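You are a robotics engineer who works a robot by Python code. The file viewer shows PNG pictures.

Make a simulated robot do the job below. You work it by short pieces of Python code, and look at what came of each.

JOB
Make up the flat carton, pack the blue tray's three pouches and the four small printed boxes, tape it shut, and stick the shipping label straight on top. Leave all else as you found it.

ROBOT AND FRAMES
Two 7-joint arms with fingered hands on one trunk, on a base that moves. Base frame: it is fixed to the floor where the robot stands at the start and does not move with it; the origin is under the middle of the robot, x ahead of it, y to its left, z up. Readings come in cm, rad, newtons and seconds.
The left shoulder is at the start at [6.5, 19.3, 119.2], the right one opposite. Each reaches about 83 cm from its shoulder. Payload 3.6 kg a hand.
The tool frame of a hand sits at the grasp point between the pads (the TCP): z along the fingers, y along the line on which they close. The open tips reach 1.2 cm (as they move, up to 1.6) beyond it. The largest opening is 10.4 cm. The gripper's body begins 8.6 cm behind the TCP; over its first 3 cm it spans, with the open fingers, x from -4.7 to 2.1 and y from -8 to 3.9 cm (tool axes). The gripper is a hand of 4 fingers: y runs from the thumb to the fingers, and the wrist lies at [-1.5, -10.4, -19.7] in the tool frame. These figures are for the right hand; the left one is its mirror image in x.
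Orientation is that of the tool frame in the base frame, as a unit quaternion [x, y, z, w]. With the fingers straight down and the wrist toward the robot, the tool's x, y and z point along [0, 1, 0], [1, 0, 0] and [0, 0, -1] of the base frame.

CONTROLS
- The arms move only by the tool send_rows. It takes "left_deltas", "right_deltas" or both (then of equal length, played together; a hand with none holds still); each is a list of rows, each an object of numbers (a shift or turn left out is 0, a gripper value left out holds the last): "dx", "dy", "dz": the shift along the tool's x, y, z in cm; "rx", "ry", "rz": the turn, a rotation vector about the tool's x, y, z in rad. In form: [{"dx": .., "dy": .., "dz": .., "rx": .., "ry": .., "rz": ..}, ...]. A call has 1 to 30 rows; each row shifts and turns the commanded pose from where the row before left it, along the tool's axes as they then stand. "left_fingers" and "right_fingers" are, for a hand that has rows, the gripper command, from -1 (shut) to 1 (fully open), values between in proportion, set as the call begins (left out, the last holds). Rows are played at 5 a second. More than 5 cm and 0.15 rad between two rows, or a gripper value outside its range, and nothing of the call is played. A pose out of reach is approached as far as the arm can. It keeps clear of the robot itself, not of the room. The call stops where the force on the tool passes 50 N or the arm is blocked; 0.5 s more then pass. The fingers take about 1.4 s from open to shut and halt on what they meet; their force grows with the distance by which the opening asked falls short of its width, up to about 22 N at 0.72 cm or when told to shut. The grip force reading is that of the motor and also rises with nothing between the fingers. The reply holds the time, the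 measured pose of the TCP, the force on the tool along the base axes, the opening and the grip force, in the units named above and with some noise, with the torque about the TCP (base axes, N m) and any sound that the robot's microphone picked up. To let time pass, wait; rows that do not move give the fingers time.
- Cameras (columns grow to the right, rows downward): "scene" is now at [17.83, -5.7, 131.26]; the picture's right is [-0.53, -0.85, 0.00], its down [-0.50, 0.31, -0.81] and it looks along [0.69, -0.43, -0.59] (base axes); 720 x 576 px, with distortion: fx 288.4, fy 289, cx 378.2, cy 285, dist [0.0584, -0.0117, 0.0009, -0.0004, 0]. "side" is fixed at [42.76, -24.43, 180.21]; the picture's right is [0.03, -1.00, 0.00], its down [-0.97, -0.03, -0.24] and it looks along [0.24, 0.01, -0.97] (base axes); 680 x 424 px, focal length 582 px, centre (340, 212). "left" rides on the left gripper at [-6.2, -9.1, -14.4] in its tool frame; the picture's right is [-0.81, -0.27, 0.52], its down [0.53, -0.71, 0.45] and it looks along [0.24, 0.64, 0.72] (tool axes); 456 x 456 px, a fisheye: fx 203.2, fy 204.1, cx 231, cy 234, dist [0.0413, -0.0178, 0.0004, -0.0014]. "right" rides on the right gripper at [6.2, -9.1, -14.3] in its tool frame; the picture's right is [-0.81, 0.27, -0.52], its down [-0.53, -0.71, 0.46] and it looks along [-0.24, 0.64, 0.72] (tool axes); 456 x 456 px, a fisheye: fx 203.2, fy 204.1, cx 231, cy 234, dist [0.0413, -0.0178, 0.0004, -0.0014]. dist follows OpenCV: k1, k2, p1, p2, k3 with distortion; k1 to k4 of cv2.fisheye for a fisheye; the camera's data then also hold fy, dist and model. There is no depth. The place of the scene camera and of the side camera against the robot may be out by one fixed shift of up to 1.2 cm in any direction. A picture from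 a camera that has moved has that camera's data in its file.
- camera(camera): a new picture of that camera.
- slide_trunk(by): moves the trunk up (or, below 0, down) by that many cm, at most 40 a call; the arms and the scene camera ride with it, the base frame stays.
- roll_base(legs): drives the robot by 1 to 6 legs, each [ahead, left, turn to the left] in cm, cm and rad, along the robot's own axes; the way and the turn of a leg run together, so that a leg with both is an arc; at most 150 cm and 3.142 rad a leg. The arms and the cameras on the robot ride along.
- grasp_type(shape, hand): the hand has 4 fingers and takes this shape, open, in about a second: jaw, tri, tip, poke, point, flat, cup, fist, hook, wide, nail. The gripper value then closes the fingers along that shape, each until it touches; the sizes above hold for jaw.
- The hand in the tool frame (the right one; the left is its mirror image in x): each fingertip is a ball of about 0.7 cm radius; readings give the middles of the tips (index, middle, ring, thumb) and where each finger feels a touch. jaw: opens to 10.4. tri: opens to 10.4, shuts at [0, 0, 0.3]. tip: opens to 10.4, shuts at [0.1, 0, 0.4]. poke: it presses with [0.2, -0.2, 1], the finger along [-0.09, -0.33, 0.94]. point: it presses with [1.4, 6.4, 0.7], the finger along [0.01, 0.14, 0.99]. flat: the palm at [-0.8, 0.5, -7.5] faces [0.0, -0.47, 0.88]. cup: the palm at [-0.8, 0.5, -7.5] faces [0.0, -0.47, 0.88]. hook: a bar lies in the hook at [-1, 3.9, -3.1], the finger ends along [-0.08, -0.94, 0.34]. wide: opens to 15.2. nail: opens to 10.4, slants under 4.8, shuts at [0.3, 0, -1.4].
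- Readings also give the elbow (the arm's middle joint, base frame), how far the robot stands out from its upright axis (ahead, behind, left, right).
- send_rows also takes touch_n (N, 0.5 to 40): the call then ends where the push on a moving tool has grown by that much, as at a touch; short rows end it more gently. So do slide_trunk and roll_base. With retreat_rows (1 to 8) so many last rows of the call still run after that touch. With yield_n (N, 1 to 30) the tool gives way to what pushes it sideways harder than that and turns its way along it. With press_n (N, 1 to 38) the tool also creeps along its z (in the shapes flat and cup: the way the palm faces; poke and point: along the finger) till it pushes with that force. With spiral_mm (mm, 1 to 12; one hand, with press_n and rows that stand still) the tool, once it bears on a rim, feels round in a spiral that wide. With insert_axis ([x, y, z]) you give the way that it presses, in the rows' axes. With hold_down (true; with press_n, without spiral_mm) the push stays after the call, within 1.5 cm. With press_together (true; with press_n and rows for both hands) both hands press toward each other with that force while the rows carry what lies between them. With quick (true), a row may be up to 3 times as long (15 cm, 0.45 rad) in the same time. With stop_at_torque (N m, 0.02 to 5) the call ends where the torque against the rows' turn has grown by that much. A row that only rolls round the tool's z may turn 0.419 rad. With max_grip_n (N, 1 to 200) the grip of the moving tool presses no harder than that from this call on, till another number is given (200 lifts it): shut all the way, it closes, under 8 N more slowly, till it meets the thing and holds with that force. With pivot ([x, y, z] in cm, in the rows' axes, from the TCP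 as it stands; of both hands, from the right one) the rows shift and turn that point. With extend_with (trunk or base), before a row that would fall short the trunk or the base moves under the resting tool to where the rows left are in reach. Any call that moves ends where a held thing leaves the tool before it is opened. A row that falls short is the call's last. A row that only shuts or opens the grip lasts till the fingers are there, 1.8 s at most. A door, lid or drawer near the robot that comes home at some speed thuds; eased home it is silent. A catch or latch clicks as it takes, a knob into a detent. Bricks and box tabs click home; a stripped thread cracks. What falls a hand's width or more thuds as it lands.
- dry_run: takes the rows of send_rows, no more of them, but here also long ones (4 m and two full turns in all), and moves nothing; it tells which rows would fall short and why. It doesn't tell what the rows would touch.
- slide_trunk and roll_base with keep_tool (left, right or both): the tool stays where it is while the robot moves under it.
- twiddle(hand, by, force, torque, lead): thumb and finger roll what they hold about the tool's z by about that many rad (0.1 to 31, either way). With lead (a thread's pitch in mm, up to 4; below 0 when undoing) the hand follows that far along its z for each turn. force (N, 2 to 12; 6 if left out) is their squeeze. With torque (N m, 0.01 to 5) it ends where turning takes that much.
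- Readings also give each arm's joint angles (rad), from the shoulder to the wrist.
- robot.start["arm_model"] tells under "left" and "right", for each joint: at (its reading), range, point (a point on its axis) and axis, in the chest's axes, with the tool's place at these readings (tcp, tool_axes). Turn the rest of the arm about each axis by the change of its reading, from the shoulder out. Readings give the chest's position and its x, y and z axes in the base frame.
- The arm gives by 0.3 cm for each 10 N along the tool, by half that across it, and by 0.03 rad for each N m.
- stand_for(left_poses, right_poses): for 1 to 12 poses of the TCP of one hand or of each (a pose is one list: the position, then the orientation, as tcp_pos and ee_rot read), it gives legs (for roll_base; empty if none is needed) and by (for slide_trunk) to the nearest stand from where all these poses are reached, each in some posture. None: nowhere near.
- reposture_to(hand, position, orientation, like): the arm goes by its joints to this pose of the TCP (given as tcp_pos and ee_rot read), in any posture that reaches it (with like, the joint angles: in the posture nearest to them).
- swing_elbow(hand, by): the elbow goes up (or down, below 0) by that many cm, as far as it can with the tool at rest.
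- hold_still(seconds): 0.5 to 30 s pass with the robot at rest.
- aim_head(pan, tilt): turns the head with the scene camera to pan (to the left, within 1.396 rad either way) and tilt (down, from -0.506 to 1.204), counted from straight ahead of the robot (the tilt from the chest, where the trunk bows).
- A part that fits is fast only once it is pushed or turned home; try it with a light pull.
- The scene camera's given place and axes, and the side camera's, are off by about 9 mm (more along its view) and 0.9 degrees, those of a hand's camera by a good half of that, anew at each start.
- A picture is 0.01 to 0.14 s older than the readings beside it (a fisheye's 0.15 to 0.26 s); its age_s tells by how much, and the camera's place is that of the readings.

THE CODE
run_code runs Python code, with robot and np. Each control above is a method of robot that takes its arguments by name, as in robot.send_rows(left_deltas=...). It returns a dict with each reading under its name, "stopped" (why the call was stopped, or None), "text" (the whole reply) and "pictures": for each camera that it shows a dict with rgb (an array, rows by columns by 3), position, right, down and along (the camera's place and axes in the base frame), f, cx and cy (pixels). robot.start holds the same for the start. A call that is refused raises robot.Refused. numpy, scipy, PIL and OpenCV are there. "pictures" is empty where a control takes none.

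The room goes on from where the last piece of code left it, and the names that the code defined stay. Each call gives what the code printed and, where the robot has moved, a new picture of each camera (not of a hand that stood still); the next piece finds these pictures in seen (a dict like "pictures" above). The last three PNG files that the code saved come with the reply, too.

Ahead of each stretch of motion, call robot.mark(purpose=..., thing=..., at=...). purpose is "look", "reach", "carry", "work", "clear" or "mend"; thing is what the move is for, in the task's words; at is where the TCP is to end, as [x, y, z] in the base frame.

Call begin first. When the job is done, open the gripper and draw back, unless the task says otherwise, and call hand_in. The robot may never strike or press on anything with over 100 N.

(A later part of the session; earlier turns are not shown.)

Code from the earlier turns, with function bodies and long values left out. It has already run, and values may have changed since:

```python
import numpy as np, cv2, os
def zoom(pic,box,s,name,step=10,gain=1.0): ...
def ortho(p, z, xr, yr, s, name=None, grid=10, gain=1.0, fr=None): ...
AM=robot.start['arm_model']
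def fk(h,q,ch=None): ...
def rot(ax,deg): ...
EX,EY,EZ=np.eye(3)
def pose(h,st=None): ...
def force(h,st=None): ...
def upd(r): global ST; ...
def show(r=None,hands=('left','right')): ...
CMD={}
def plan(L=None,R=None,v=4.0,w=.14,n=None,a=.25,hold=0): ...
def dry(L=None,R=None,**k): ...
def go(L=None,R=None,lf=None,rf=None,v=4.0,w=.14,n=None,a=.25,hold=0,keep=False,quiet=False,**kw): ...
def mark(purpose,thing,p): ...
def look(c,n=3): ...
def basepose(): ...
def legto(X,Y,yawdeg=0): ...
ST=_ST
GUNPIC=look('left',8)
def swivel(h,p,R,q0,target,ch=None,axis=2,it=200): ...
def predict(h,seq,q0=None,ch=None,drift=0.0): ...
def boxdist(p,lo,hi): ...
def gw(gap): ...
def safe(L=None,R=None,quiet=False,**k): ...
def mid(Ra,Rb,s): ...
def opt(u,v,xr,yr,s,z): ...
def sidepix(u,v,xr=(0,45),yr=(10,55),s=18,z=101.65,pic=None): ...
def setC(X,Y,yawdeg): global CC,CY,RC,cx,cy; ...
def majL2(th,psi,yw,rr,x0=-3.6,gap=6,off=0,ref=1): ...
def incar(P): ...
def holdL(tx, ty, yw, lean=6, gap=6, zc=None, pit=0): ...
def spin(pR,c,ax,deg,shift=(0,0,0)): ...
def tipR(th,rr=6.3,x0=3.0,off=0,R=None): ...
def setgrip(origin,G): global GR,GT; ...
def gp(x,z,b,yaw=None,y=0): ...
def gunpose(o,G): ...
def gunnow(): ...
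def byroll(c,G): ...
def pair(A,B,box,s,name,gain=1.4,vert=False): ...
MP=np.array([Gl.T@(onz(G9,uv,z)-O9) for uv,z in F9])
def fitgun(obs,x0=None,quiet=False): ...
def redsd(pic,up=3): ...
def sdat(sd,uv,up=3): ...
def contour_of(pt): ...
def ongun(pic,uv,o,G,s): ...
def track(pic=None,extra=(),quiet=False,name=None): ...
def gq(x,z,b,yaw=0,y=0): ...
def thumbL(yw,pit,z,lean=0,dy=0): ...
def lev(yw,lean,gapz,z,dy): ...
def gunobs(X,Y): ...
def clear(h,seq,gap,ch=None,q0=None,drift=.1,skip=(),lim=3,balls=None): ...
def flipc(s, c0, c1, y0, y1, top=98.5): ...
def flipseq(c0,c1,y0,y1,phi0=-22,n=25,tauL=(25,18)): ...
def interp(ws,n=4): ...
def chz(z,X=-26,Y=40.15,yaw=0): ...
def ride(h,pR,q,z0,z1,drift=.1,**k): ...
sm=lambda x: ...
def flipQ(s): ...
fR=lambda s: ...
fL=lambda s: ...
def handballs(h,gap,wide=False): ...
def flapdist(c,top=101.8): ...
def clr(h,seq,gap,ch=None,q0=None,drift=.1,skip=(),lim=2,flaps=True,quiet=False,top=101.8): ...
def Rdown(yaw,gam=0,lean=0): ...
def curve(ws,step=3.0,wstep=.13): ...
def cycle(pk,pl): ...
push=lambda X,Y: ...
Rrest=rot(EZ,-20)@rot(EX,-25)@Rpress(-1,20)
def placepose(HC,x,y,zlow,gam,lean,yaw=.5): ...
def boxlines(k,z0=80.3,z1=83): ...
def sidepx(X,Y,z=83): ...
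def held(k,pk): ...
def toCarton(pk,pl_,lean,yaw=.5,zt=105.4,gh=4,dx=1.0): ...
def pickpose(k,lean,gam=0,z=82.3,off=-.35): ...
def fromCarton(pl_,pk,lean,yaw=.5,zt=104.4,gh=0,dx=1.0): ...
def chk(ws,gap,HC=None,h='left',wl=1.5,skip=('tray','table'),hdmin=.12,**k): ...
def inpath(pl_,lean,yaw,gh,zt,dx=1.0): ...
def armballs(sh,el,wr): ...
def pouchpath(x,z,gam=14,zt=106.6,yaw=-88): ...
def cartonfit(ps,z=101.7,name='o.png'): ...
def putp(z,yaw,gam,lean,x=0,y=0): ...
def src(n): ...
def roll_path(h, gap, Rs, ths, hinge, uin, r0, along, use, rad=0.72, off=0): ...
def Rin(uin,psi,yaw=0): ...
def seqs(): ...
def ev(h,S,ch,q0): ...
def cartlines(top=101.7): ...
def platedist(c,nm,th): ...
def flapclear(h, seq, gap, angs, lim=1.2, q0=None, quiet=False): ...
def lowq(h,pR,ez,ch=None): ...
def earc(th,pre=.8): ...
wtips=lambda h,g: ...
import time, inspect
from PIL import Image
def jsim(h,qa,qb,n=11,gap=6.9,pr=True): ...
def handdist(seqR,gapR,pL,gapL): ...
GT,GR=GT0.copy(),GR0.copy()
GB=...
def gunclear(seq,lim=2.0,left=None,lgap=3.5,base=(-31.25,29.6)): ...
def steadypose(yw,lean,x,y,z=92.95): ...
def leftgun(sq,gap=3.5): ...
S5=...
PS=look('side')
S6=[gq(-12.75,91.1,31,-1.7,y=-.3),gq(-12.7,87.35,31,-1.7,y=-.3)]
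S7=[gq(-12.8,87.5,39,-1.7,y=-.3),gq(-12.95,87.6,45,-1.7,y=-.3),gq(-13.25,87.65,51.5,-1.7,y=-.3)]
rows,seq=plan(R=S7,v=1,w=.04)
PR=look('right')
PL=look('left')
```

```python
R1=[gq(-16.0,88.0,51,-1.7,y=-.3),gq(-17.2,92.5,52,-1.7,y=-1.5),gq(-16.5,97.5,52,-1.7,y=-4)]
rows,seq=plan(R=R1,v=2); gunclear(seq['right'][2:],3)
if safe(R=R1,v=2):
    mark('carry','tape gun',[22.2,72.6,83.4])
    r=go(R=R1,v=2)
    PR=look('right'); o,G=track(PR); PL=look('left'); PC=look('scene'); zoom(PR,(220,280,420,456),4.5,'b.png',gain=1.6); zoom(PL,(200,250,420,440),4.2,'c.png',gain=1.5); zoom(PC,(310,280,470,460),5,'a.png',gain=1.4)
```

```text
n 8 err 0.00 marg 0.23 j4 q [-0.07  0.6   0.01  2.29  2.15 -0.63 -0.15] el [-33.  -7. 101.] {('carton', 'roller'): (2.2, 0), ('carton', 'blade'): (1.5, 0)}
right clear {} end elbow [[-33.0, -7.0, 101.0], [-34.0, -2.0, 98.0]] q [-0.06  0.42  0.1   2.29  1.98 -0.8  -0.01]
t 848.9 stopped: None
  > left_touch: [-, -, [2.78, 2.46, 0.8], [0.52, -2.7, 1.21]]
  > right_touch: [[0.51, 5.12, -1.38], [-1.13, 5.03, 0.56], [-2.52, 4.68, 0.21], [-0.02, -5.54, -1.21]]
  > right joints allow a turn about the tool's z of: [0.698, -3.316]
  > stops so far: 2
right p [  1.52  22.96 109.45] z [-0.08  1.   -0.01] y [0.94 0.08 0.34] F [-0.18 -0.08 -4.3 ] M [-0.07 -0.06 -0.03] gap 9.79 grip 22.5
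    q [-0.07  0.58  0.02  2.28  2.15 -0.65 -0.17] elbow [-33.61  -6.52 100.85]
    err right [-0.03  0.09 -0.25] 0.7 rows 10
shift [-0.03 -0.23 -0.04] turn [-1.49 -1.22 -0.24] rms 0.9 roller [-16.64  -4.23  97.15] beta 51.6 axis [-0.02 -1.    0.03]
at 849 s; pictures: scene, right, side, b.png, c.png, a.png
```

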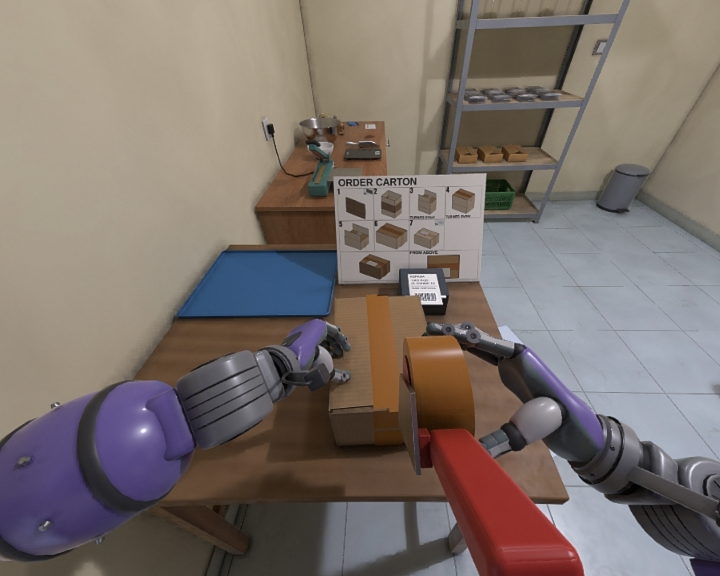

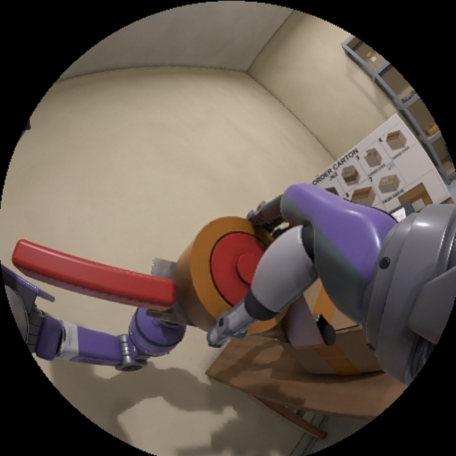

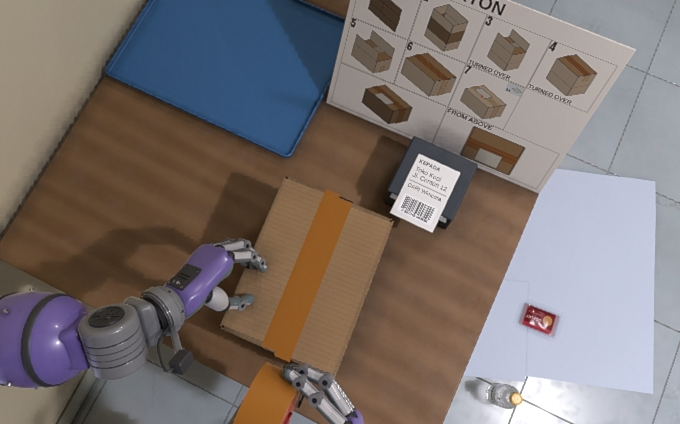

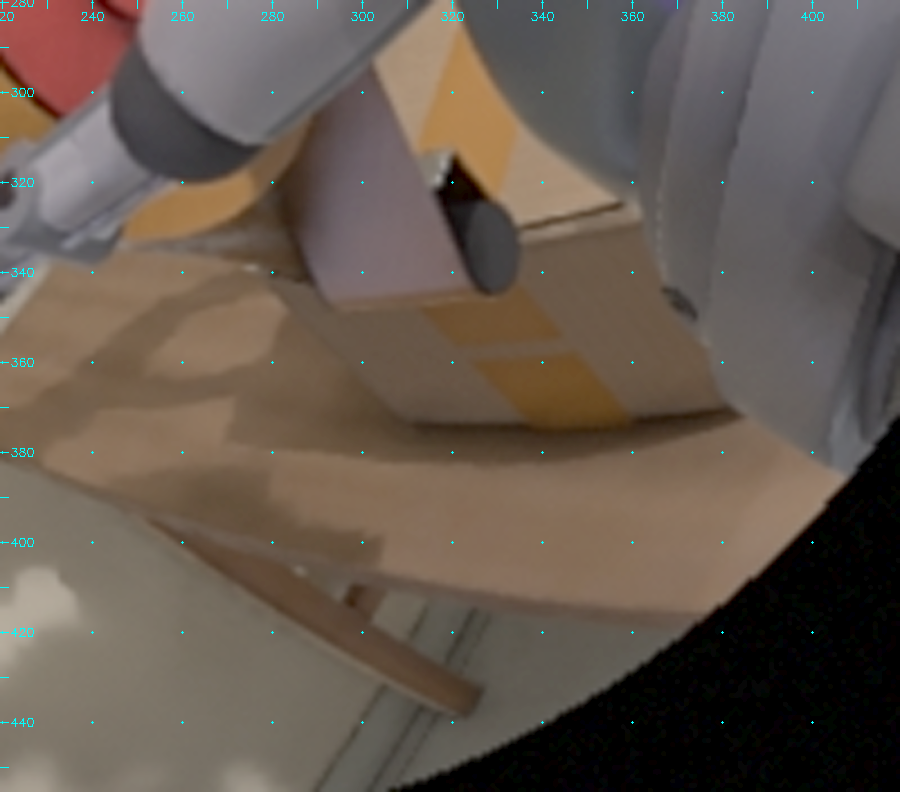

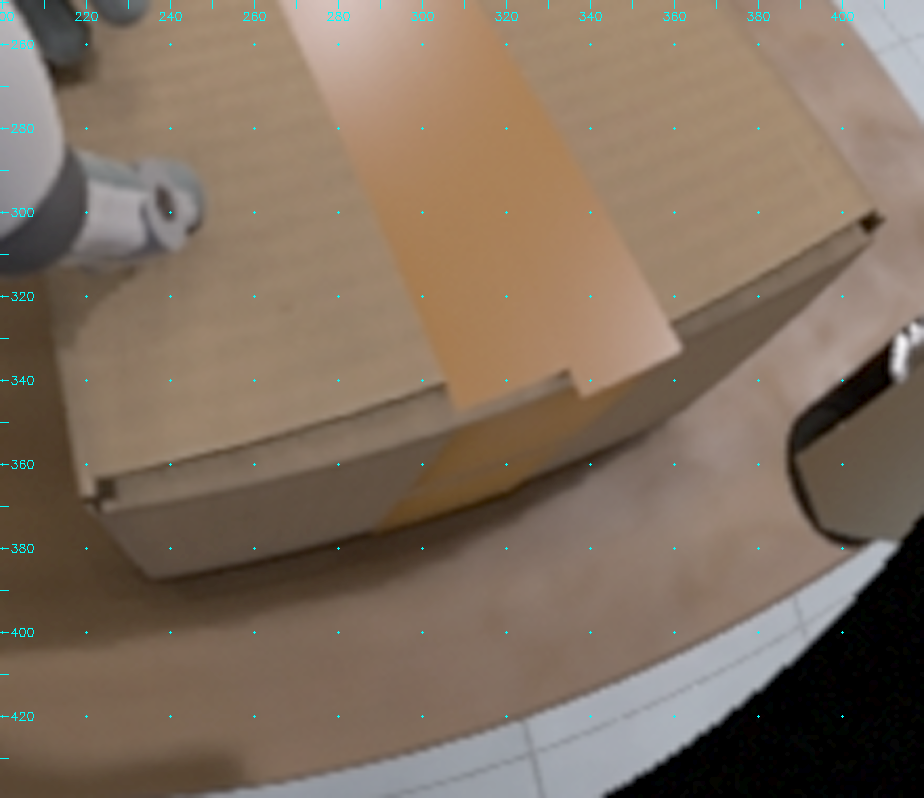

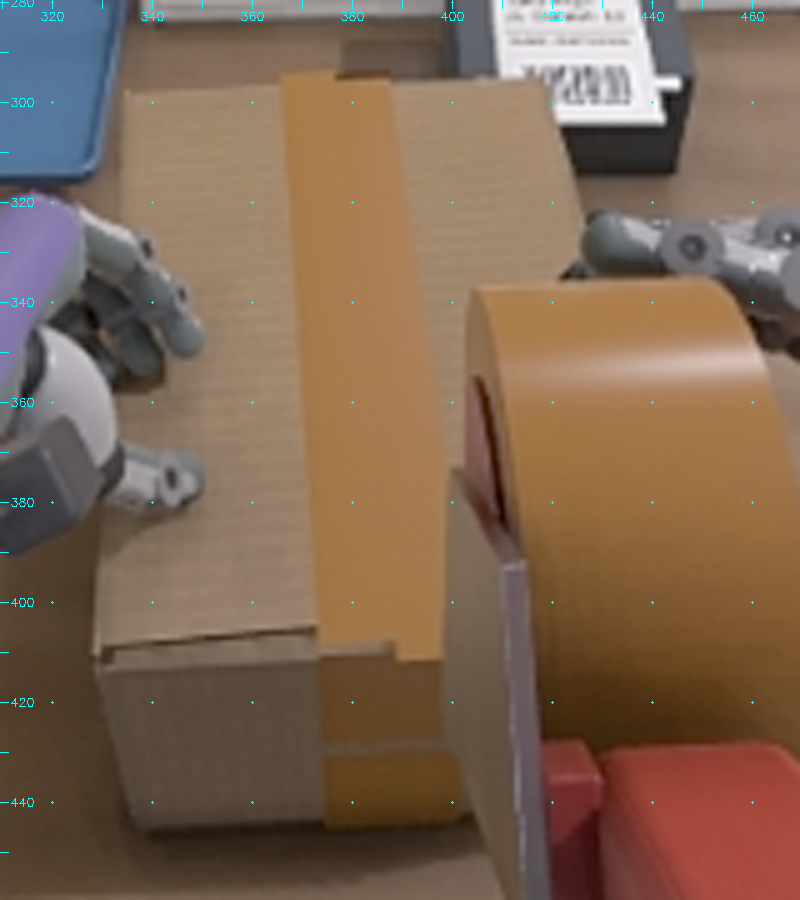

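```python
setgrip(o,G); print(GT,GR)
bx,by=basepose()[0]; bh=np.degrees(basepose()[1]); print(bx,by,bh)
def ride(pR,a,b):
    # pose after the base went from a to b (X,Y,deg)
    Rz=rot(EZ,b[2]-a[2]); return (Rz@(pR[0]-[a[0],a[1],0])+[b[0],b[1],0],Rz@pR[1])
B0=(bx,by,bh); HOME=np.array([22.5,72.7,83.15]); Gh=rot(EZ,-2)
fin=byroll(HOME,Gh); o0,G0=gunnow()
for B1,zc in (((-30,42,30),126.5),((-28,42,28),126.5),((-27,44,25),126.5),((-27,40,33),126.5)):
    after=byroll(HOME+[-4,-7,17],Gh); prev=ride(after,B1,B0); Gp=prev[1]@GR.T
    rc=prev[0]-Gp@GT+Gp@[-10.45,5.6,0]
    path=[byroll([9,22,108],mid(G0,Gp,.35)),byroll([17,24,105],mid(G0,Gp,.75)),prev]
    rows,seq=plan(R=path,v=3.5,w=.11); x=predict('right',seq['right']); ch=chz(zc,*B1)
    y=predict('right',interp([after,byroll(HOME+[0,0,6],Gh),fin],5),q0=x[-1][0],ch=ch); rg=np.array(AM['right']['range']); qs=np.array([t[0] for t in x+y]); m=np.minimum(qs-rg[:,0],rg[:,1]-qs).min(0)
    print(B1,'roll pre',rc.round(1),'err %.2f m %.2f j%d'%(max(t[4] for t in x+y),m.min(),m.argmin()+1),'q',y[-1][0].round(2),'el',y[-1][2].round(0),'wr',y[-1][3].round(0),
      'forearm-carton',min(round(boxdist(incar(c),np.array([-12.8,-9.3,80]),np.array([12.8,9.3,93]))-r_,1) for t in y for _,c,r_ in armballs(*t[1:4])))
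p0,R0=pose('left'); print(Rrest)
for nm,end in dict(a=(np.array([-8,43,92]),Rrest),b=(np.array([-4,40,92]),Rdown(-10,-45,10)),c=(np.array([-2,40,90]),Rdown(0,-55,0)),d=(np.array([0,42,100]),Rdown(0,-50,0)),e=(np.array([-2,46,92]),Rdown(5,-60,20))).items():
    path=[(p0+[-.5,1.5,3],R0),(np.array([4,41,98]),mid(R0,end[1],.5)),end]; rows,seq=plan(L=path,v=3.5); x=predict('left',seq['left']); rg=np.array(AM['left']['range']); qs=np.array([t[0] for t in x]); m=np.minimum(qs-rg[:,0],rg[:,1]-qs).min(0)
    el=x[-1][2]; print(nm,'err %.2f m %.2f j%d'%(max(t[4] for t in x),m.min(),m.argmin()+1),'maxY %.0f'%max(t[2][1] for t in x),'el',el.round(0),x[-1][0].round(2),'after',ride((el,np.eye(3)),B0,(-28,42,28))[0].round(0),'hand after',ride(end,B0,(-28,42,28))[0].round(0))
```

```text
[-10.88   6.04   0.99] [[-0.95  0.32 -0.03]
 [ 0.32  0.95 -0.  ]
 [ 0.03 -0.01 -1.  ]]
-31.257822813583385 29.598488355904706 0.3347021479138486
(-30, 42, 30) roll pre [ 22.6  26.2 100.2] err 0.01 m 0.24 j4 q [ 1.24  0.17 -1.07  0.92  0.95 -0.83 -0.09] el [  7.  38. 109.] wr [ 20.  63. 104.] forearm-carton 10.1
(-28, 42, 28) roll pre [ 20.9  29.  100.2] err 0.01 m 0.24 j4 q [ 1.23  0.15 -1.1   0.98  0.9  -0.85 -0.02] el [  8.  37. 108.] wr [ 20.  63. 104.] forearm-carton 9.6
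(-27, 44, 25) roll pre [ 19.1  30.3 100.1] err 0.01 m 0.24 j4 q [ 1.2   0.16 -1.12  1.06  0.88 -0.87  0.  ] el [  8.  37. 108.] wr [ 20.  63. 104.] forearm-carton 9.0
(-27, 40, 33) roll pre [ 20.9  26.7 100.2] err 0.01 m 0.23 j4 q [ 1.21  0.22 -1.09  1.05  0.85 -0.86  0.09] el [ 10.  36. 108.] wr [ 20.  63. 104.] forearm-carton 9.3
[[ 0.46  0.83  0.31]
 [ 0.26 -0.46  0.85]
 [ 0.85 -0.31 -0.42]]
a err 4.46 m 0.03 j3 maxY 71 el [  1.  37. 121.] [ 1.81 -0.37 -2.54  2.37  1.11 -1.98  1.94] after [ -2.  63. 121.] hand after [-14.  65.  92.]
b err 12.40 m 0.03 j4 maxY 76 el [-30.  74. 106.] [ 0.13  0.98 -1.27  2.38 -1.44 -1.17  1.89] after [-47.  82. 106.] hand after [-9. 64. 92.]
c err 9.97 m 0.03 j4 maxY 74 el [-28.  69. 101.] [ 0.25  0.77 -1.4   2.13 -1.58 -1.44  1.78] after [-43.  78. 101.] hand after [-7. 65. 90.]
d err 11.51 m 0.03 j4 maxY 74 el [-26.  72. 105.] [ 0.35  0.92 -1.37  2.48 -1.31 -1.46  1.47] after [-43.  82. 105.] hand after [ -6.  67. 100.]
e err 7.49 m 0.03 j4 maxY 73 el [-31.  71. 104.] [ 0.11  0.88 -1.25  2.14 -1.66 -1.51  2.25] after [-47.  79. 104.] hand after [-10.  70.  92.]
at 849 s; pictures: none, as the robot has not moved
```

```python
B1=(-28,42,28); rgl=np.array(AM['left']['range'])
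cands=dict(a=(np.array([3,38,97]),R0),b=(np.array([2,36,95]),Rdown(-5,-25,25)),c=(np.array([0,34,93]),Rdown(-20,-25,25)),d=(np.array([-3,36,88]),Rdown(-15,-30,25)),e=(np.array([-6,40,80]),Rdown(-10,-30,20)),f=(np.array([-10,46,70]),Rdown(-10,-30,10)))
for nm,end in cands.items():
    path=[(p0+[-.5,1.0,3.5],R0),(np.array([5,38,98.5]),mid(R0,end[1],.4))]+([(np.array([-4,39,92]),mid(R0,end[1],.8))] if end[0][2]<85 else [])+[end]
    rows,seq=plan(L=path,v=3.5); x=predict('left',seq['left']); qs=np.array([t[0] for t in x]); m=np.minimum(qs-rgl[:,0],rgl[:,1]-qs).min(0); el=x[-1][2]
    print(nm,'err %.2f m %.2f j%d'%(max(t[4] for t in x),m.min(),m.argmin()+1),'maxY %.0f'%max(t[2][1] for t in x),'el',el.round(0),x[-1][0].round(2),'after',ride((el,np.eye(3)),B0,B1)[0].round(0),'hand after',ride(end,B0,B1)[0].round(0))
    for dz in (3,6):
        q=swivel('left',*end,x[-1][0],el[2]-dz); q=q[0] if isinstance(q,tuple) else q; pts=fk('left',q)[2]
        print('    swing',dz,q.round(2),pts[3].round(0),'after',ride((pts[3],np.eye(3)),B0,B1)[0].round(0))
```

```text
a err 11.51 m 0.03 j4 maxY 74 el [-20.  74. 109.] [ 0.63  1.02 -1.    2.48  0.01 -1.27  1.69] after [-39.  87. 109.] hand after [-2. 65. 97.]
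    swing 3 [ 0.43  0.92 -0.79  2.48  0.04 -1.27  1.53] [-23.  73. 106.] after [-41.  84. 106.]
    swing 6 [ 0.26  0.79 -0.6   2.48  0.06 -1.28  1.35] [-26.  70. 103.] after [-42.  81. 103.]
b err 11.44 m 0.03 j4 maxY 74 el [-23.  73. 105.] [ 0.46  0.93 -1.14  2.48 -0.54 -1.16  1.68] after [-41.  84. 105.] hand after [-2. 63. 95.]
    swing 3 [ 0.15  0.79 -0.82  2.48 -0.48 -1.04  1.44] [-29.  70. 102.] after [-45.  79. 102.]
    swing 6 [-0.12  0.51 -0.5   2.48 -0.31 -0.89  1.01] [-36.  63.  99.] after [-48.  69.  99.]
c err 10.11 m 0.03 j4 maxY 76 el [-24.  74. 107.] [ 0.42  1.   -1.11  2.48 -0.46 -0.82  1.6 ] after [-42.  85. 107.] hand after [-2. 60. 93.]
    swing 3 [ 0.12  0.86 -0.77  2.48 -0.29 -0.74  1.28] [-29.  72. 104.] after [-46.  80. 104.]
    swing 6 [-0.11  0.63 -0.48  2.48 -0.01 -0.69  0.82] [-35.  66. 101.] after [-49.  73. 101.]
d err 12.18 m 0.03 j4 maxY 76 el [-28.  73. 106.] [ 0.19  0.97 -1.14  2.34 -1.01 -0.82  1.95] after [-46.  82. 106.] hand after [-6. 61. 88.]
    swing 3 [-0.36  0.58 -0.46  2.34 -0.6  -0.38  1.24] [-42.  65. 103.] after [-54.  69. 103.]
    swing 6 [-0.42  0.46 -0.36  2.34 -0.28 -0.32  0.84] [-44.  62. 103.] after [-54.  65. 103.]
e err 15.84 m 0.03 j4 maxY 76 el [-29.  73. 105.] [ 0.16  0.95 -1.27  2.08 -1.32 -0.94  2.23] after [-46.  81. 105.] hand after [-10.  63.  80.]
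    swing 3 [-0.52  0.37 -0.28  2.08 -1.59 -0.11  2.04] [-47.  60. 104.] after [-56.  61. 104.]
    swing 6 [-0.52  0.37 -0.28  2.08 -1.59 -0.11  2.04] [-47.  60. 104.] after [-56.  61. 104.]
f err 16.17 m 0.03 j4 maxY 75 el [-29.  71. 104.] [ 0.2   0.87 -1.44  1.67 -1.52 -1.07  2.45] after [-46.  80. 104.] hand after [-17.  66.  70.]
    swing 3 [ 0.2   0.87 -1.44  1.67 -1.52 -1.07  2.45] [-29.  71. 104.] after [-46.  80. 104.]
    swing 6 [ 0.2   0.87 -1.44  1.67 -1.52 -1.07  2.45] [-29.  71. 104.] after [-46.  80. 104.]
at 849 s; pictures: none, as the robot has not moved
```

```python
def evalL(path,gap=3.5,q0=None,k=4):
    sq=interp([pose('left')]+path,k); x=predict('left',sq,q0=q0); qs=np.array([t[0] for t in x]); m=np.minimum(qs-rgl[:,0],rgl[:,1]-qs).min(); hb=handballs('left',gap); c=99
    for i,((p,R),t) in enumerate(zip(sq,x)):
        if i<k: continue
        for cc,rr in [(p+R@b[:3],b[3]) for b in hb]+[(a,b) for _,a,b in armballs(*t[1:4])]:
            c=min(c,boxdist(incar(cc),np.array([-12.8,-9.3,80]),np.array([12.8,9.3,93]))-rr,boxdist(cc,np.array([-.5,0,70]),np.array([72,82,80.05]))-rr)
    el=x[-1][2]; return dict(err=max(t[4] for t in x),m=m,maxY=max(t[2][1] for t in x),clr=c,el=el,q=x[-1][0],wr=x[-1][3],aY=ride((el,np.eye(3)),B0,B1)[0][1],hand=ride(path[-1],B0,B1)[0])
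rs=np.random.RandomState(1); res=[]; t0=time.time()
while time.time()-t0<70:
    Re=Rdown(rs.uniform(-35,15),rs.uniform(-75,-25),rs.uniform(0,75)); pe=np.array([rs.uniform(-10,0),rs.uniform(34,46),rs.uniform(76,90)])
    pm=np.array([rs.uniform(3,10),rs.uniform(42,46),rs.uniform(87,94)])
    path=[(p0+[-.3,2.0,2.8],R0),(np.array([11.5,42.5,95.5]),mid(R0,Re,.15)),(pm,mid(R0,Re,rs.uniform(.3,.7))),(pe,Re)]
    e=evalL(path,k=3)
    if e['err']<.2: res.append((max(0,e['aY']-66)+2*max(0,e['maxY']-71.5)+20*max(0,.25-e['m'])+2*max(0,2-e['clr'])+max(0,e['hand'][0]+7),e,path))
res.sort(key=lambda t:t[0]); print(len(res))
for s,e,path in res[:6]: print(round(s,1),{k:np.round(v,1).tolist() for k,v in e.items()},path[2][0].round(0),path[3][0].round(0),path[3][1][:,2].round(2),path[3][1][:,1].round(2))
```

```text
871
8.6 {'err': 0.0, 'm': 0.1, 'maxY': 74.4, 'clr': 2.5, 'el': [-32.6, 57.7, 96.3], 'q': [0.1, 0.4, -1.2, 1.6, -2.0, -1.7, 2.0], 'wr': [-25.6, 32.9, 83.1], 'aY': 66.3, 'hand': [-7.0, 61.0, 86.7]} [ 7. 45. 88.] [-4. 37. 87.] [ 0.93  0.17 -0.32] [0.3  0.17 0.94]
8.7 {'err': 0.0, 'm': 0.1, 'maxY': 74.7, 'clr': 2.5, 'el': [-37.2, 59.8, 98.3], 'q': [-0.1, 0.4, -1.2, 1.7, -1.9, -1.6, 2.4], 'wr': [-30.3, 34.8, 85.4], 'aY': 65.9, 'hand': [-11.3, 60.0, 85.4]} [ 6. 43. 87.] [-8. 38. 85.] [ 0.9  -0.05 -0.44] [0.4  0.52 0.76]
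8.8 {'err': 0.0, 'm': 0.1, 'maxY': 74.4, 'clr': 2.5, 'el': [-34.4, 54.8, 96.0], 'q': [0.0, 0.3, -1.2, 1.3, -1.9, -1.8, 2.5], 'wr': [-30.5, 33.8, 76.5], 'aY': 62.9, 'hand': [-12.5, 60.4, 80.0]} [ 7. 43. 93.] [-9. 39. 80.] [ 0.94  0.11 -0.31] [0.25 0.4  0.88]
8.8 {'err': 0.0, 'm': 0.1, 'maxY': 74.7, 'clr': 2.5, 'el': [-36.0, 57.8, 97.2], 'q': [-0.0, 0.4, -1.3, 1.7, -1.9, -1.6, 2.2], 'wr': [-30.4, 32.1, 85.1], 'aY': 64.8, 'hand': [-9.6, 56.7, 85.2]} [ 6. 43. 89.] [-8. 34. 85.] [ 0.89 -0.02 -0.46] [0.43 0.35 0.83]
9.0 {'err': 0.0, 'm': 0.1, 'maxY': 74.5, 'clr': 2.4, 'el': [-31.9, 50.8, 95.0], 'q': [0.1, 0.1, -1.3, 1.0, -2.0, -1.8, 2.3], 'wr': [-29.2, 32.2, 73.0], 'aY': 60.5, 'hand': [-9.0, 57.2, 77.6]} [ 6. 46. 92.] [-7. 34. 78.] [ 0.95  0.14 -0.28] [0.27 0.07 0.96]
9.1 {'err': 0.0, 'm': 0.1, 'maxY': 74.9, 'clr': 2.5, 'el': [-34.7, 56.8, 96.5], 'q': [0.0, 0.3, -1.2, 1.3, -2.1, -1.6, 2.5], 'wr': [-30.5, 36.7, 76.1], 'aY': 64.5, 'hand': [-10.5, 57.8, 79.2]} [ 6. 45. 89.] [-8. 35. 79.] [ 0.94 -0.08 -0.34] [0.35 0.17 0.92]
at 849 s; pictures: none, as the robot has not moved
```

```python
qL=np.array(ST['left_joint angles'])
for ez in (102,100,98.5):
    q=swivel('left',p0,R0,qL,ez); q=q[0] if isinstance(q,tuple) else q; pts=fk('left',q)[2]; print(ez,q.round(2),pts[3].round(1))
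qs0=swivel('left',p0,R0,qL,99.5); qs0=qs0[0] if isinstance(qs0,tuple) else qs0
res=[]; t0=time.time()
while time.time()-t0<60:
    Re=Rdown(rs.uniform(-45,15),rs.uniform(-60,-5),rs.uniform(10,75)); pe=np.array([rs.uniform(-10,0),rs.uniform(34,48),rs.uniform(76,90)])
    pm=np.array([rs.uniform(2,10),rs.uniform(42,48),rs.uniform(85,94)])
    path=[(p0+[-.3,2.0,2.8],R0),(np.array([11.5,42.5,95.5]),mid(R0,Re,.15)),(pm,mid(R0,Re,rs.uniform(.3,.7))),(pe,Re)]
    e=evalL(path,k=3,q0=qs0)
    if e['err']<.2: res.append((max(0,e['aY']-66)+2*max(0,e['maxY']-70)+20*max(0,.3-e['m'])+2*max(0,2.3-e['clr'])+max(0,e['hand'][0]+6)+np.abs(e['q']-qs0).sum()*.5,e,path))
res.sort(key=lambda t:t[0]); print(len(res))
for s,e,path in res[:6]: print(round(s,1),{k:np.round(v,2).tolist() for k,v in e.items()},path[2][0].round(0),path[3][0].round(0),path[3][1][:,2].round(2),path[3][1][:,1].round(2))
```

```text
102 [ 0.66  0.65 -0.75  2.21  0.21 -1.17  1.32] [-16.3  66.7 102.1]
100 [ 0.57  0.56 -0.63  2.21  0.2  -1.2   1.18] [-17.9  64.4 100. ]
98.5 [ 0.5   0.48 -0.54  2.21  0.2  -1.22  1.07] [-19.2  62.4  98.5]
1152
4.6 {'err': 0.01, 'm': 0.17, 'maxY': 70.13, 'clr': 2.56, 'el': [-45.83, 62.46, 104.79], 'q': [-0.52, 0.45, -0.05, 2.14, 0.07, 0.17, 1.39], 'wr': [-20.12, 55.98, 93.19], 'aY': 64.34, 'hand': [-8.24, 70.49, 89.98]} [ 6. 44. 87.] [-1. 46. 90.] [ 0.55 -0.77 -0.34] [0.84 0.51 0.2 ]
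4.7 {'err': 0.0, 'm': 0.17, 'maxY': 70.1, 'clr': 2.55, 'el': [-45.69, 57.04, 102.11], 'q': [-0.45, 0.28, -0.17, 1.88, 0.09, 0.49, 1.31], 'wr': [-22.35, 50.9, 86.13], 'aY': 59.6, 'hand': [-7.67, 66.05, 86.84]} [ 9. 45. 86.] [-2. 41. 87.] [ 0.62 -0.77 -0.15] [0.78 0.59 0.21]
4.8 {'err': 0.01, 'm': 0.16, 'maxY': 69.87, 'clr': 2.55, 'el': [-50.54, 50.51, 105.42], 'q': [-0.64, 0.06, -0.17, 2.2, -0.39, 0.08, 1.34], 'wr': [-24.5, 45.59, 93.76], 'aY': 51.57, 'hand': [-7.92, 61.64, 88.12]} [ 7. 44. 86.] [-4. 38. 88.] [ 0.59 -0.65 -0.47] [0.8  0.55 0.23]
4.9 {'err': 0.0, 'm': 0.17, 'maxY': 69.97, 'clr': 2.54, 'el': [-50.29, 56.7, 106.5], 'q': [-0.66, 0.25, 0.0, 2.03, -0.02, 0.5, 1.39], 'wr': [-26.84, 54.47, 89.68], 'aY': 57.16, 'hand': [-13.4, 68.52, 89.29]} [ 3. 47. 85.] [-6. 46. 89.] [ 0.66 -0.71 -0.22] [0.75 0.62 0.25]
4.9 {'err': 0.0, 'm': 0.17, 'maxY': 69.79, 'clr': 2.53, 'el': [-49.15, 51.39, 103.99], 'q': [-0.57, 0.08, -0.06, 2.02, -0.1, 0.45, 1.33], 'wr': [-24.53, 49.12, 88.93], 'aY': 52.99, 'hand': [-9.07, 66.26, 89.13]} [ 8. 47. 89.] [-3. 42. 89.] [ 0.71 -0.67 -0.2 ] [0.7  0.66 0.26]
4.9 {'err': 0.01, 'm': 0.17, 'maxY': 70.19, 'clr': 2.54, 'el': [-47.15, 55.69, 102.92], 'q': [-0.5, 0.23, -0.16, 1.99, -0.06, 0.42, 1.24], 'wr': [-22.8, 49.44, 88.55], 'aY': 57.73, 'hand': [-7.35, 63.81, 88.43]} [ 3. 46. 85.] [-3. 39. 88.] [ 0.6  -0.76 -0.25] [0.79 0.52 0.32]
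at 849 s; pictures: none, as the robot has not moved
```

```python
mark('clear','carton',[-3,40,87])
r=upd(robot.swing_elbow(hand='left',by=-7)); show(r,['left']); CMD.clear()
p0,R0=pose('left'); qs0=np.array(ST['left_joint angles'])
res=[]; t0=time.time()
while time.time()-t0<50:
    Re=Rdown(rs.uniform(-35,20),rs.uniform(-45,0),rs.uniform(15,70)); pe=np.array([rs.uniform(-9,0),rs.uniform(35,47),rs.uniform(78,90)])
    pm=np.array([rs.uniform(3,10),rs.uniform(43,48),rs.uniform(86,93)])
    path=[(p0+[-.3,2.0,3.4],R0),(np.array([11.5,43,96.3]),mid(R0,Re,.15)),(pm,mid(R0,Re,rs.uniform(.3,.7))),(pe,Re)]
    e=evalL(path,k=3,q0=qs0)
    if e['err']<.2: res.append((max(0,e['aY']-65)+2*max(0,e['maxY']-70)+20*max(0,.3-e['m'])+2*max(0,3-e['clr'])+max(0,e['hand'][0]+6)+np.abs(e['q']-qs0).sum()*.5+10*max(0,e['q'][5]+.3),e,path))
res.sort(key=lambda t:t[0]); print(len(res))
for s,e,path in res[:4]: print(round(s,1),{k:np.round(v,2).tolist() for k,v in e.items()},path[2][0].round(0),path[3][0].round(0),path[3][1][:,2].round(2),path[3][1][:,1].round(2))
LP=res[0][2]; dry(L=LP,v=3)
```

```text
t 850.2 stopped: None
  > left_touch: [-, -, [2.71, 2.52, 0.74], [0.43, -2.74, 1.11]]
  > right_touch: [[0.45, 5.09, -1.44], [-1.06, 5.03, 0.46], [-2.43, 4.74, 0.22], [-0.02, -5.52, -1.21]]
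  > stops so far: 2
left p [14.74 35.77 94.56] z [ 0.19 -0.45 -0.87] y [0.98 0.16 0.14] F [ 0.16  0.85 19.6 ] M [0.06 0.26 0.08] gap 3.51 grip 0.0
    q [ 0.54  0.52 -0.59  2.2   0.2  -1.2   1.13] elbow [-18.42  63.51  99.5 ]
1056
4.9 {'err': 0.01, 'm': 0.14, 'maxY': 69.91, 'clr': 3.24, 'el': [-47.22, 58.79, 104.2], 'q': [-0.52, 0.35, -0.34, 2.34, -0.77, -0.6, 1.37], 'wr': [-22.24, 45.69, 97.67], 'aY': 60.45, 'hand': [-10.43, 65.59, 84.15]} [ 5. 46. 87.] [-5. 42. 84.] [ 0.4  -0.28 -0.87] [0.89 0.34 0.3 ]
4.9 {'err': 0.01, 'm': 0.14, 'maxY': 69.46, 'clr': 3.24, 'el': [-45.61, 57.05, 102.16], 'q': [-0.43, 0.31, -0.52, 2.36, -0.94, -0.81, 1.47], 'wr': [-21.63, 41.05, 99.44], 'aY': 59.65, 'hand': [-8.04, 63.42, 86.27]} [ 7. 45. 87.] [-4. 39. 86.] [ 0.44 -0.26 -0.86] [0.85 0.44 0.3 ]
5.0 {'err': 0.01, 'm': 0.14, 'maxY': 69.57, 'clr': 3.24, 'el': [-46.19, 60.35, 104.01], 'q': [-0.5, 0.39, -0.17, 2.33, -0.61, -0.48, 1.5], 'wr': [-19.74, 50.4, 97.71], 'aY': 62.3, 'hand': [-9.08, 71.33, 86.24]} [ 8. 44. 88.] [-1. 47. 86.] [ 0.5  -0.37 -0.78] [0.83 0.47 0.31]
5.1 {'err': 0.01, 'm': 0.13, 'maxY': 69.64, 'clr': 3.24, 'el': [-44.63, 61.23, 103.18], 'q': [-0.44, 0.42, -0.21, 2.34, -0.54, -0.54, 1.45], 'wr': [-18.51, 49.74, 98.28], 'aY': 63.8, 'hand': [-7.69, 70.54, 86.46]} [ 5. 45. 88.] [-0. 45. 86.] [ 0.47 -0.39 -0.79] [0.85 0.44 0.28]
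16 rows: every row is in reach
at 850 s; pictures: scene, side
```

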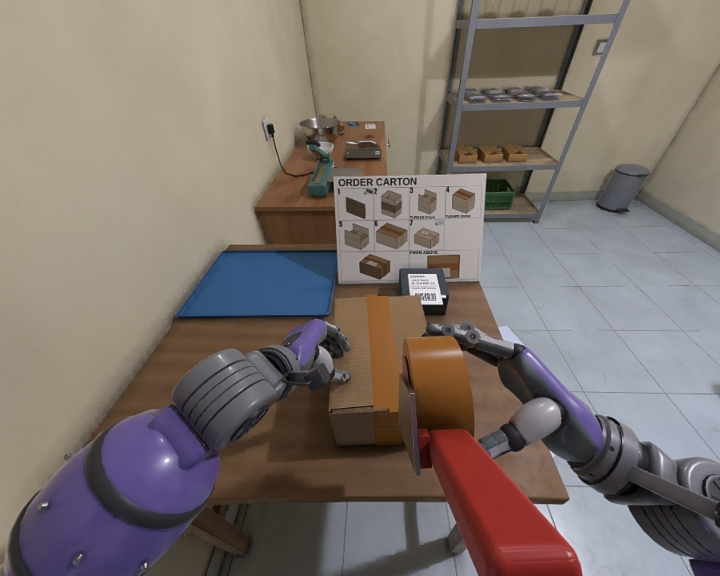

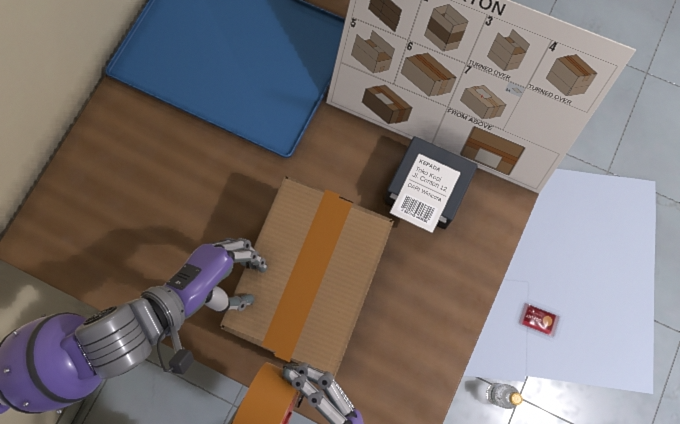

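```python
o0,G0=gunnow(); after=byroll(HOME+[-4,-7,17],Gh); prev=ride(after,B1,B0); Gp=prev[1]@GR.T
RP=[byroll([10,21,108],mid(G0,Gp,.3)),byroll([18,24,105.5],mid(G0,Gp,.72)),prev]
rows,seq=plan(L=LP,R=RP,v=3.2,w=.11); xl=predict('left',seq['left']); hl=handballs('left',3.5); ds=[]
for (p,R),(a,A),t in zip(seq['right'],seq['left'],xl):
    G_=R@GR.T; o_=p-G_@GT; LB=[(a+A@c[:3],c[3]) for c in hl]+[(c,r_) for _,c,r_ in armballs(*t[1:4])]
    ds.append(round(float(min(np.linalg.norm(o_+G_@np.array(m,float)-c)-rr-r_ for m,rr in GB for c,r_ in LB)),1))
print(ds); print([int(t[2][1]) for t in xl])
gunclear(seq['right'],4,left=LP[-1]); flapclear('left',seq['left'][3:],3.5,dict(left=90,right=90),lim=2.5)
dry(L=LP,R=RP,v=3.2,w=.11)
```

```text
[7.0, 7.7, 8.9, 10.8, 13.7, 14.7, 14.7, 14.5, 14.7, 15.0, 15.1, 14.9, 14.9, 15.1, 15.0, 13.6, 12.9, 12.6]
[63, 64, 64, 66, 67, 69, 70, 70, 70, 69, 69, 68, 66, 64, 62, 60, 58, 58]
n 18 err 0.00 marg 0.24 j4 q [ 1.34  0.49 -1.    1.76  0.94 -1.3   0.34] el [ -1.  -2. 112.] {('carton', 'roller'): (2.7, 4)}
left err 0.01 marg 0.13 j4 elY 58..70 elz 101..104 {}
18 rows: every row is in reach
at 850 s; pictures: scene, side
```

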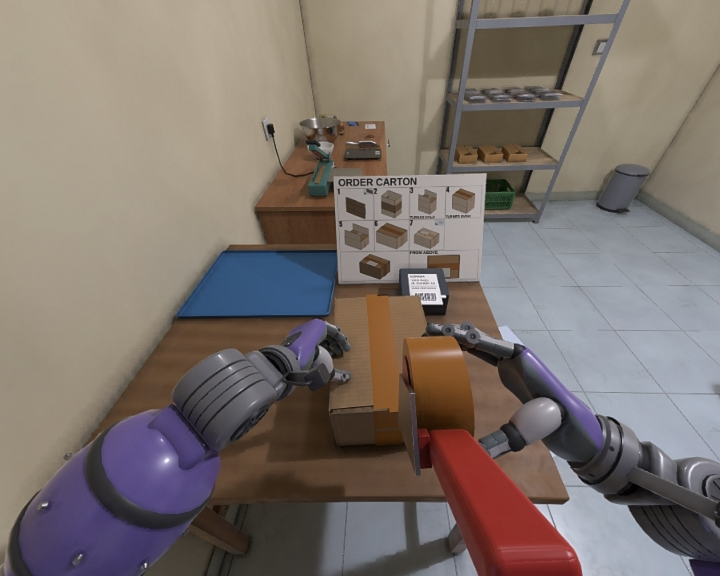

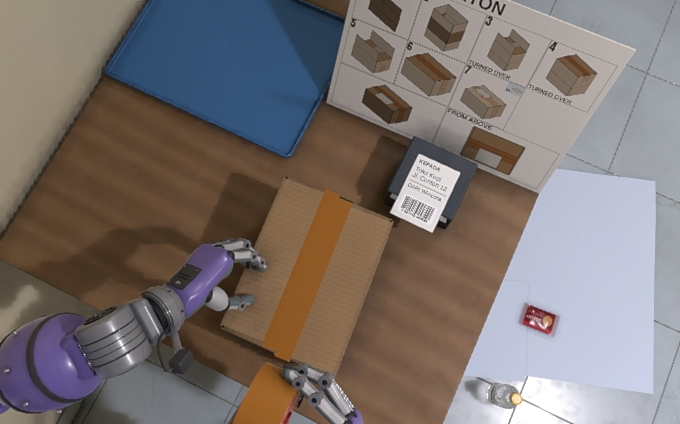

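```python
RP=[byroll([9,21,110],mid(G0,Gp,.3)),byroll([18,24,107],mid(G0,Gp,.72)),prev]
LPu=[(p+[0,0,.9],R) for p,R in LP]
mark('carry','tape gun',fin[0])
r=go(L=LPu,R=RP,lf=gw(4.2),v=3.0,w=.1)
PR=look('right'); o,G=track(PR,name='a.png'); print(o,G.round(2))
PS=look('side'); PC=look('scene'); zoom(PC,(310,260,490,460),4.5,'b.png',gain=1.4)
```

```text
t 855.3 stopped: None
  > right_touch: [[0.52, 4.97, -1.4], [-0.93, 5.0, 0.56], [-2.53, 4.59, 0.26], [0.09, -5.5, -1.19]]
  > left joints allow a turn about the tool's z of: [1.745, 0.0]
  > right joints allow a turn about the tool's z of: [2.967, -1.92]
  > stops so far: 2
left p [-5.17 42.35 84.09] z [ 0.39 -0.29 -0.88] y [0.9  0.33 0.29] F [ 0.19  0.31 -0.3 ] M [-0.    0.03 -0.01] gap 4.17 grip 0.1
    q [-0.54  0.33 -0.33  2.35 -0.73 -0.58  1.31] elbow [-47.86  58.11 104.26]
right p [ 20.86  29.43 101.02] z [-0.03  0.02 -1.  ] y [ 0.75  0.67 -0.01] F [-0.45  0.01 -3.9 ] M [-0.04 -0.03 -0.01] gap 9.76 grip 22.2
    q [ 1.33  0.49 -1.    1.77  0.95 -1.3   0.34] elbow [ -0.95  -1.5  112.4 ]
    err left [-0.43  0.02 -0.96] 0.9 rows 20
    err right [ 0.08 -0.16 -0.12] 0.4 rows 20
shift [ 0.06 -0.03 -0.05] turn [-1.86  0.58 -0.28] rms 0.95 roller [  6.66 -11.11  99.96] beta 1.2 axis [0.03 0.02 1.  ]
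[27.3  18.72 99.96] [[ 0.87  0.5   0.03]
 [-0.5   0.87  0.02]
 [-0.02 -0.03  1.  ]]
at 855 s; pictures: scene, right, left, side, a.png, b.png
```

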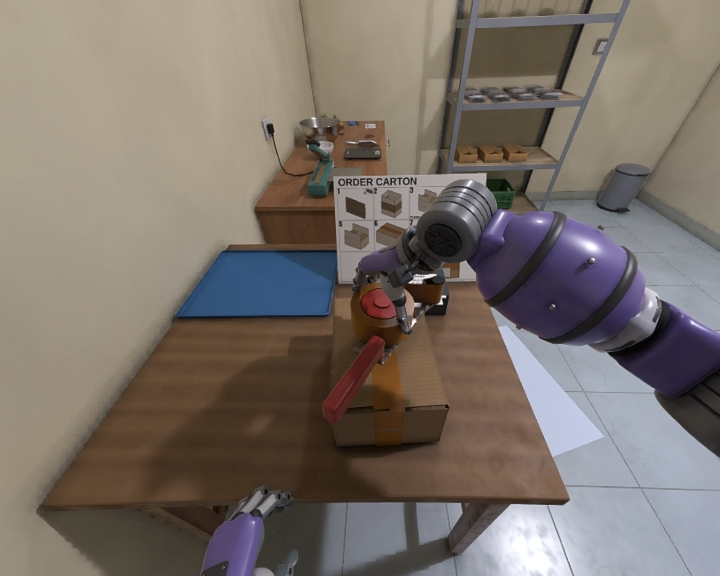

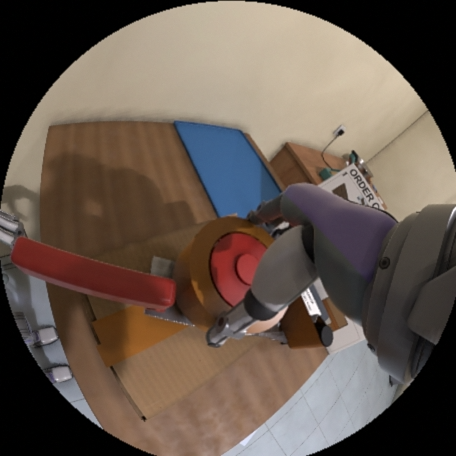

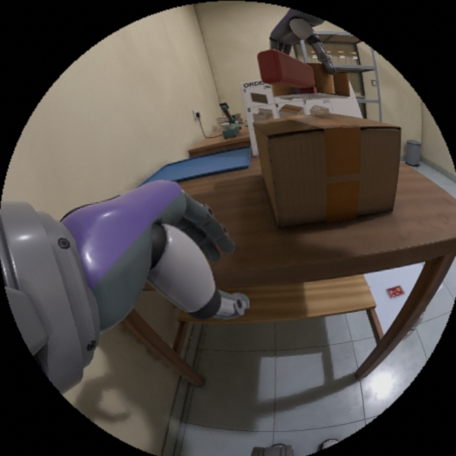

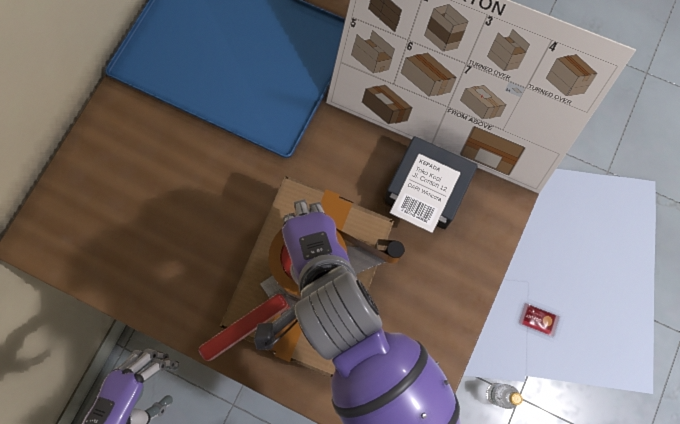

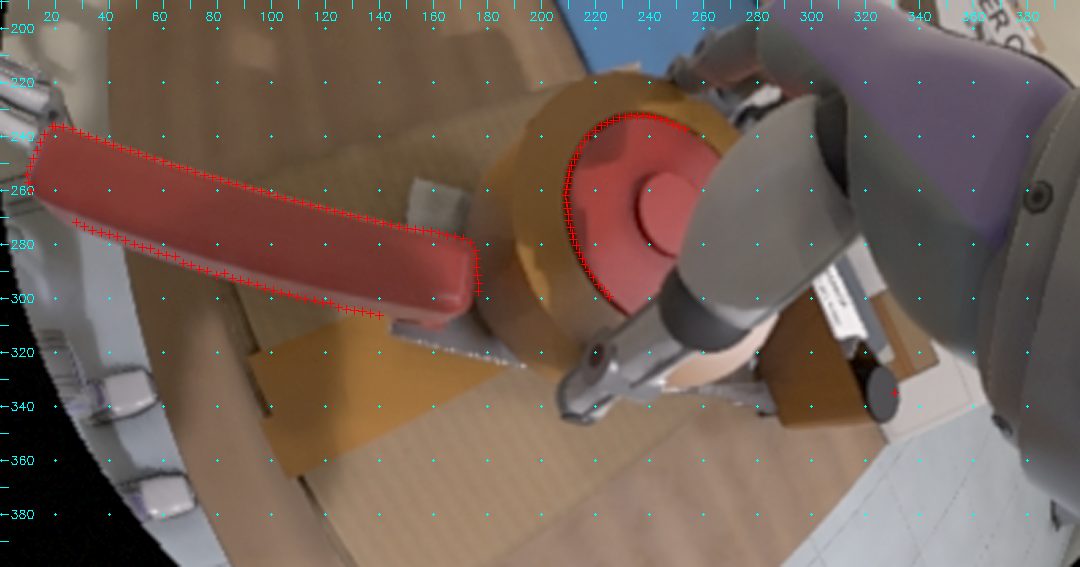

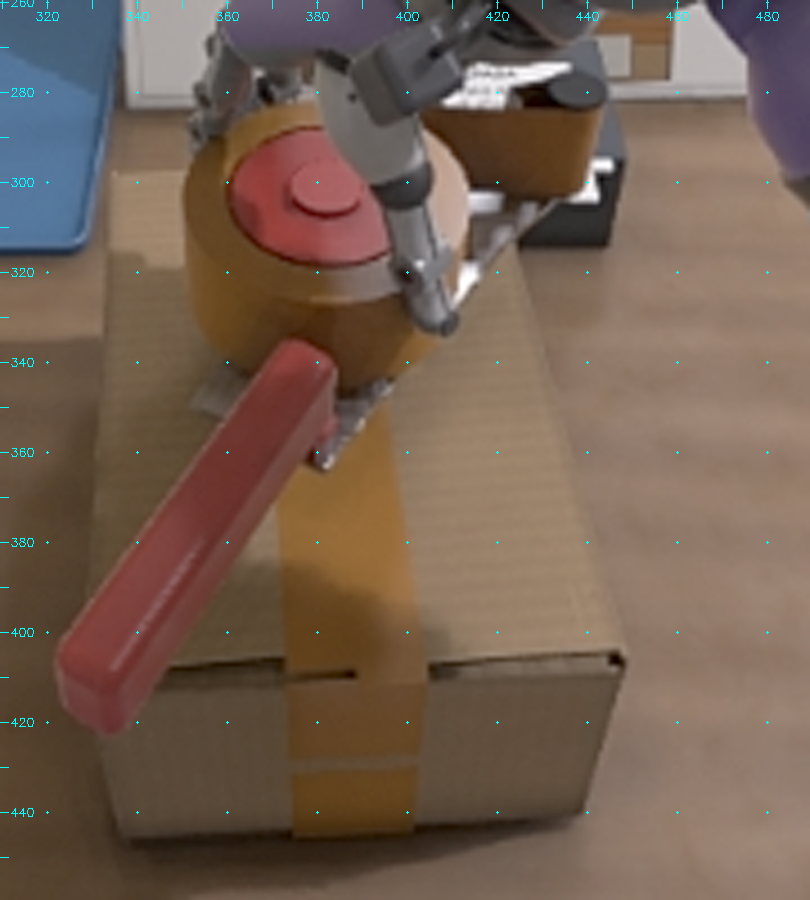

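```python
r=upd(robot.roll_base(legs=[legto(*B1)])); CMD.clear(); show(r); print(basepose()[0],np.degrees(basepose()[1]))
PR=look('right'); PS=look('side'); o,G=track(PR,extra=[(PR,MP[6],(326.5,335.5),2)]); setgrip(o,G); print(o+G@[-10.45,5.6,0],G.round(2))
im3=ortho(GUNPIC,84.4,(0,40),(56,86),20,None,grid=5,gain=1.3); im1=ortho(PS,80.05,(0,40),(56,86),20,None,grid=5,gain=1.3); im2=ortho(PR,80.05,(0,40),(56,86),20,None,grid=5,gain=1.3)
Image.fromarray(np.hstack([im3,im1,im2])).save('a.png')
```

```text
t 857.5 stopped: None
  > right_touch: [[0.66, 5.1, -1.28], [-0.93, 5.13, 0.53], [-2.51, 4.68, 0.02], [0.04, -5.43, -1.03]]
  > stops so far: 2
left p [-10.88  65.43  84.03] z [ 0.48 -0.07 -0.88] y [0.64 0.72 0.28] F [0.01 0.22 0.6 ] M [-0.01 -0.04 -0.03] gap 4.17 grip 0.2
    q [-0.54  0.33 -0.33  2.35 -0.73 -0.58  1.31] elbow [-56.02  59.53 104.42]
right p [ 18.1   66.15 100.97] z [-0.03 -0.   -1.  ] y [ 0.35  0.94 -0.01] F [ 0.01  0.45 -3.5 ] M [ 0.03 -0.03  0.02] gap 9.77 grip 22.2
    q [ 1.34  0.49 -1.    1.77  0.95 -1.31  0.34] elbow [ 13.19  28.3  112.25]
[-27.84  42.11] 28.29504255029802
shift [-0.05  0.04 -0.22] turn [-1.43  2.23  0.4 ] rms 1.06 roller [11.5  29.79 99.5 ] beta 2.3 axis [0.04 0.02 1.  ]
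[18.46 65.74 99.76] [[ 1.    0.02  0.04]
 [-0.02  1.    0.03]
 [-0.04 -0.03  1.  ]]
at 857 s; pictures: scene, right, left, side, a.png
```

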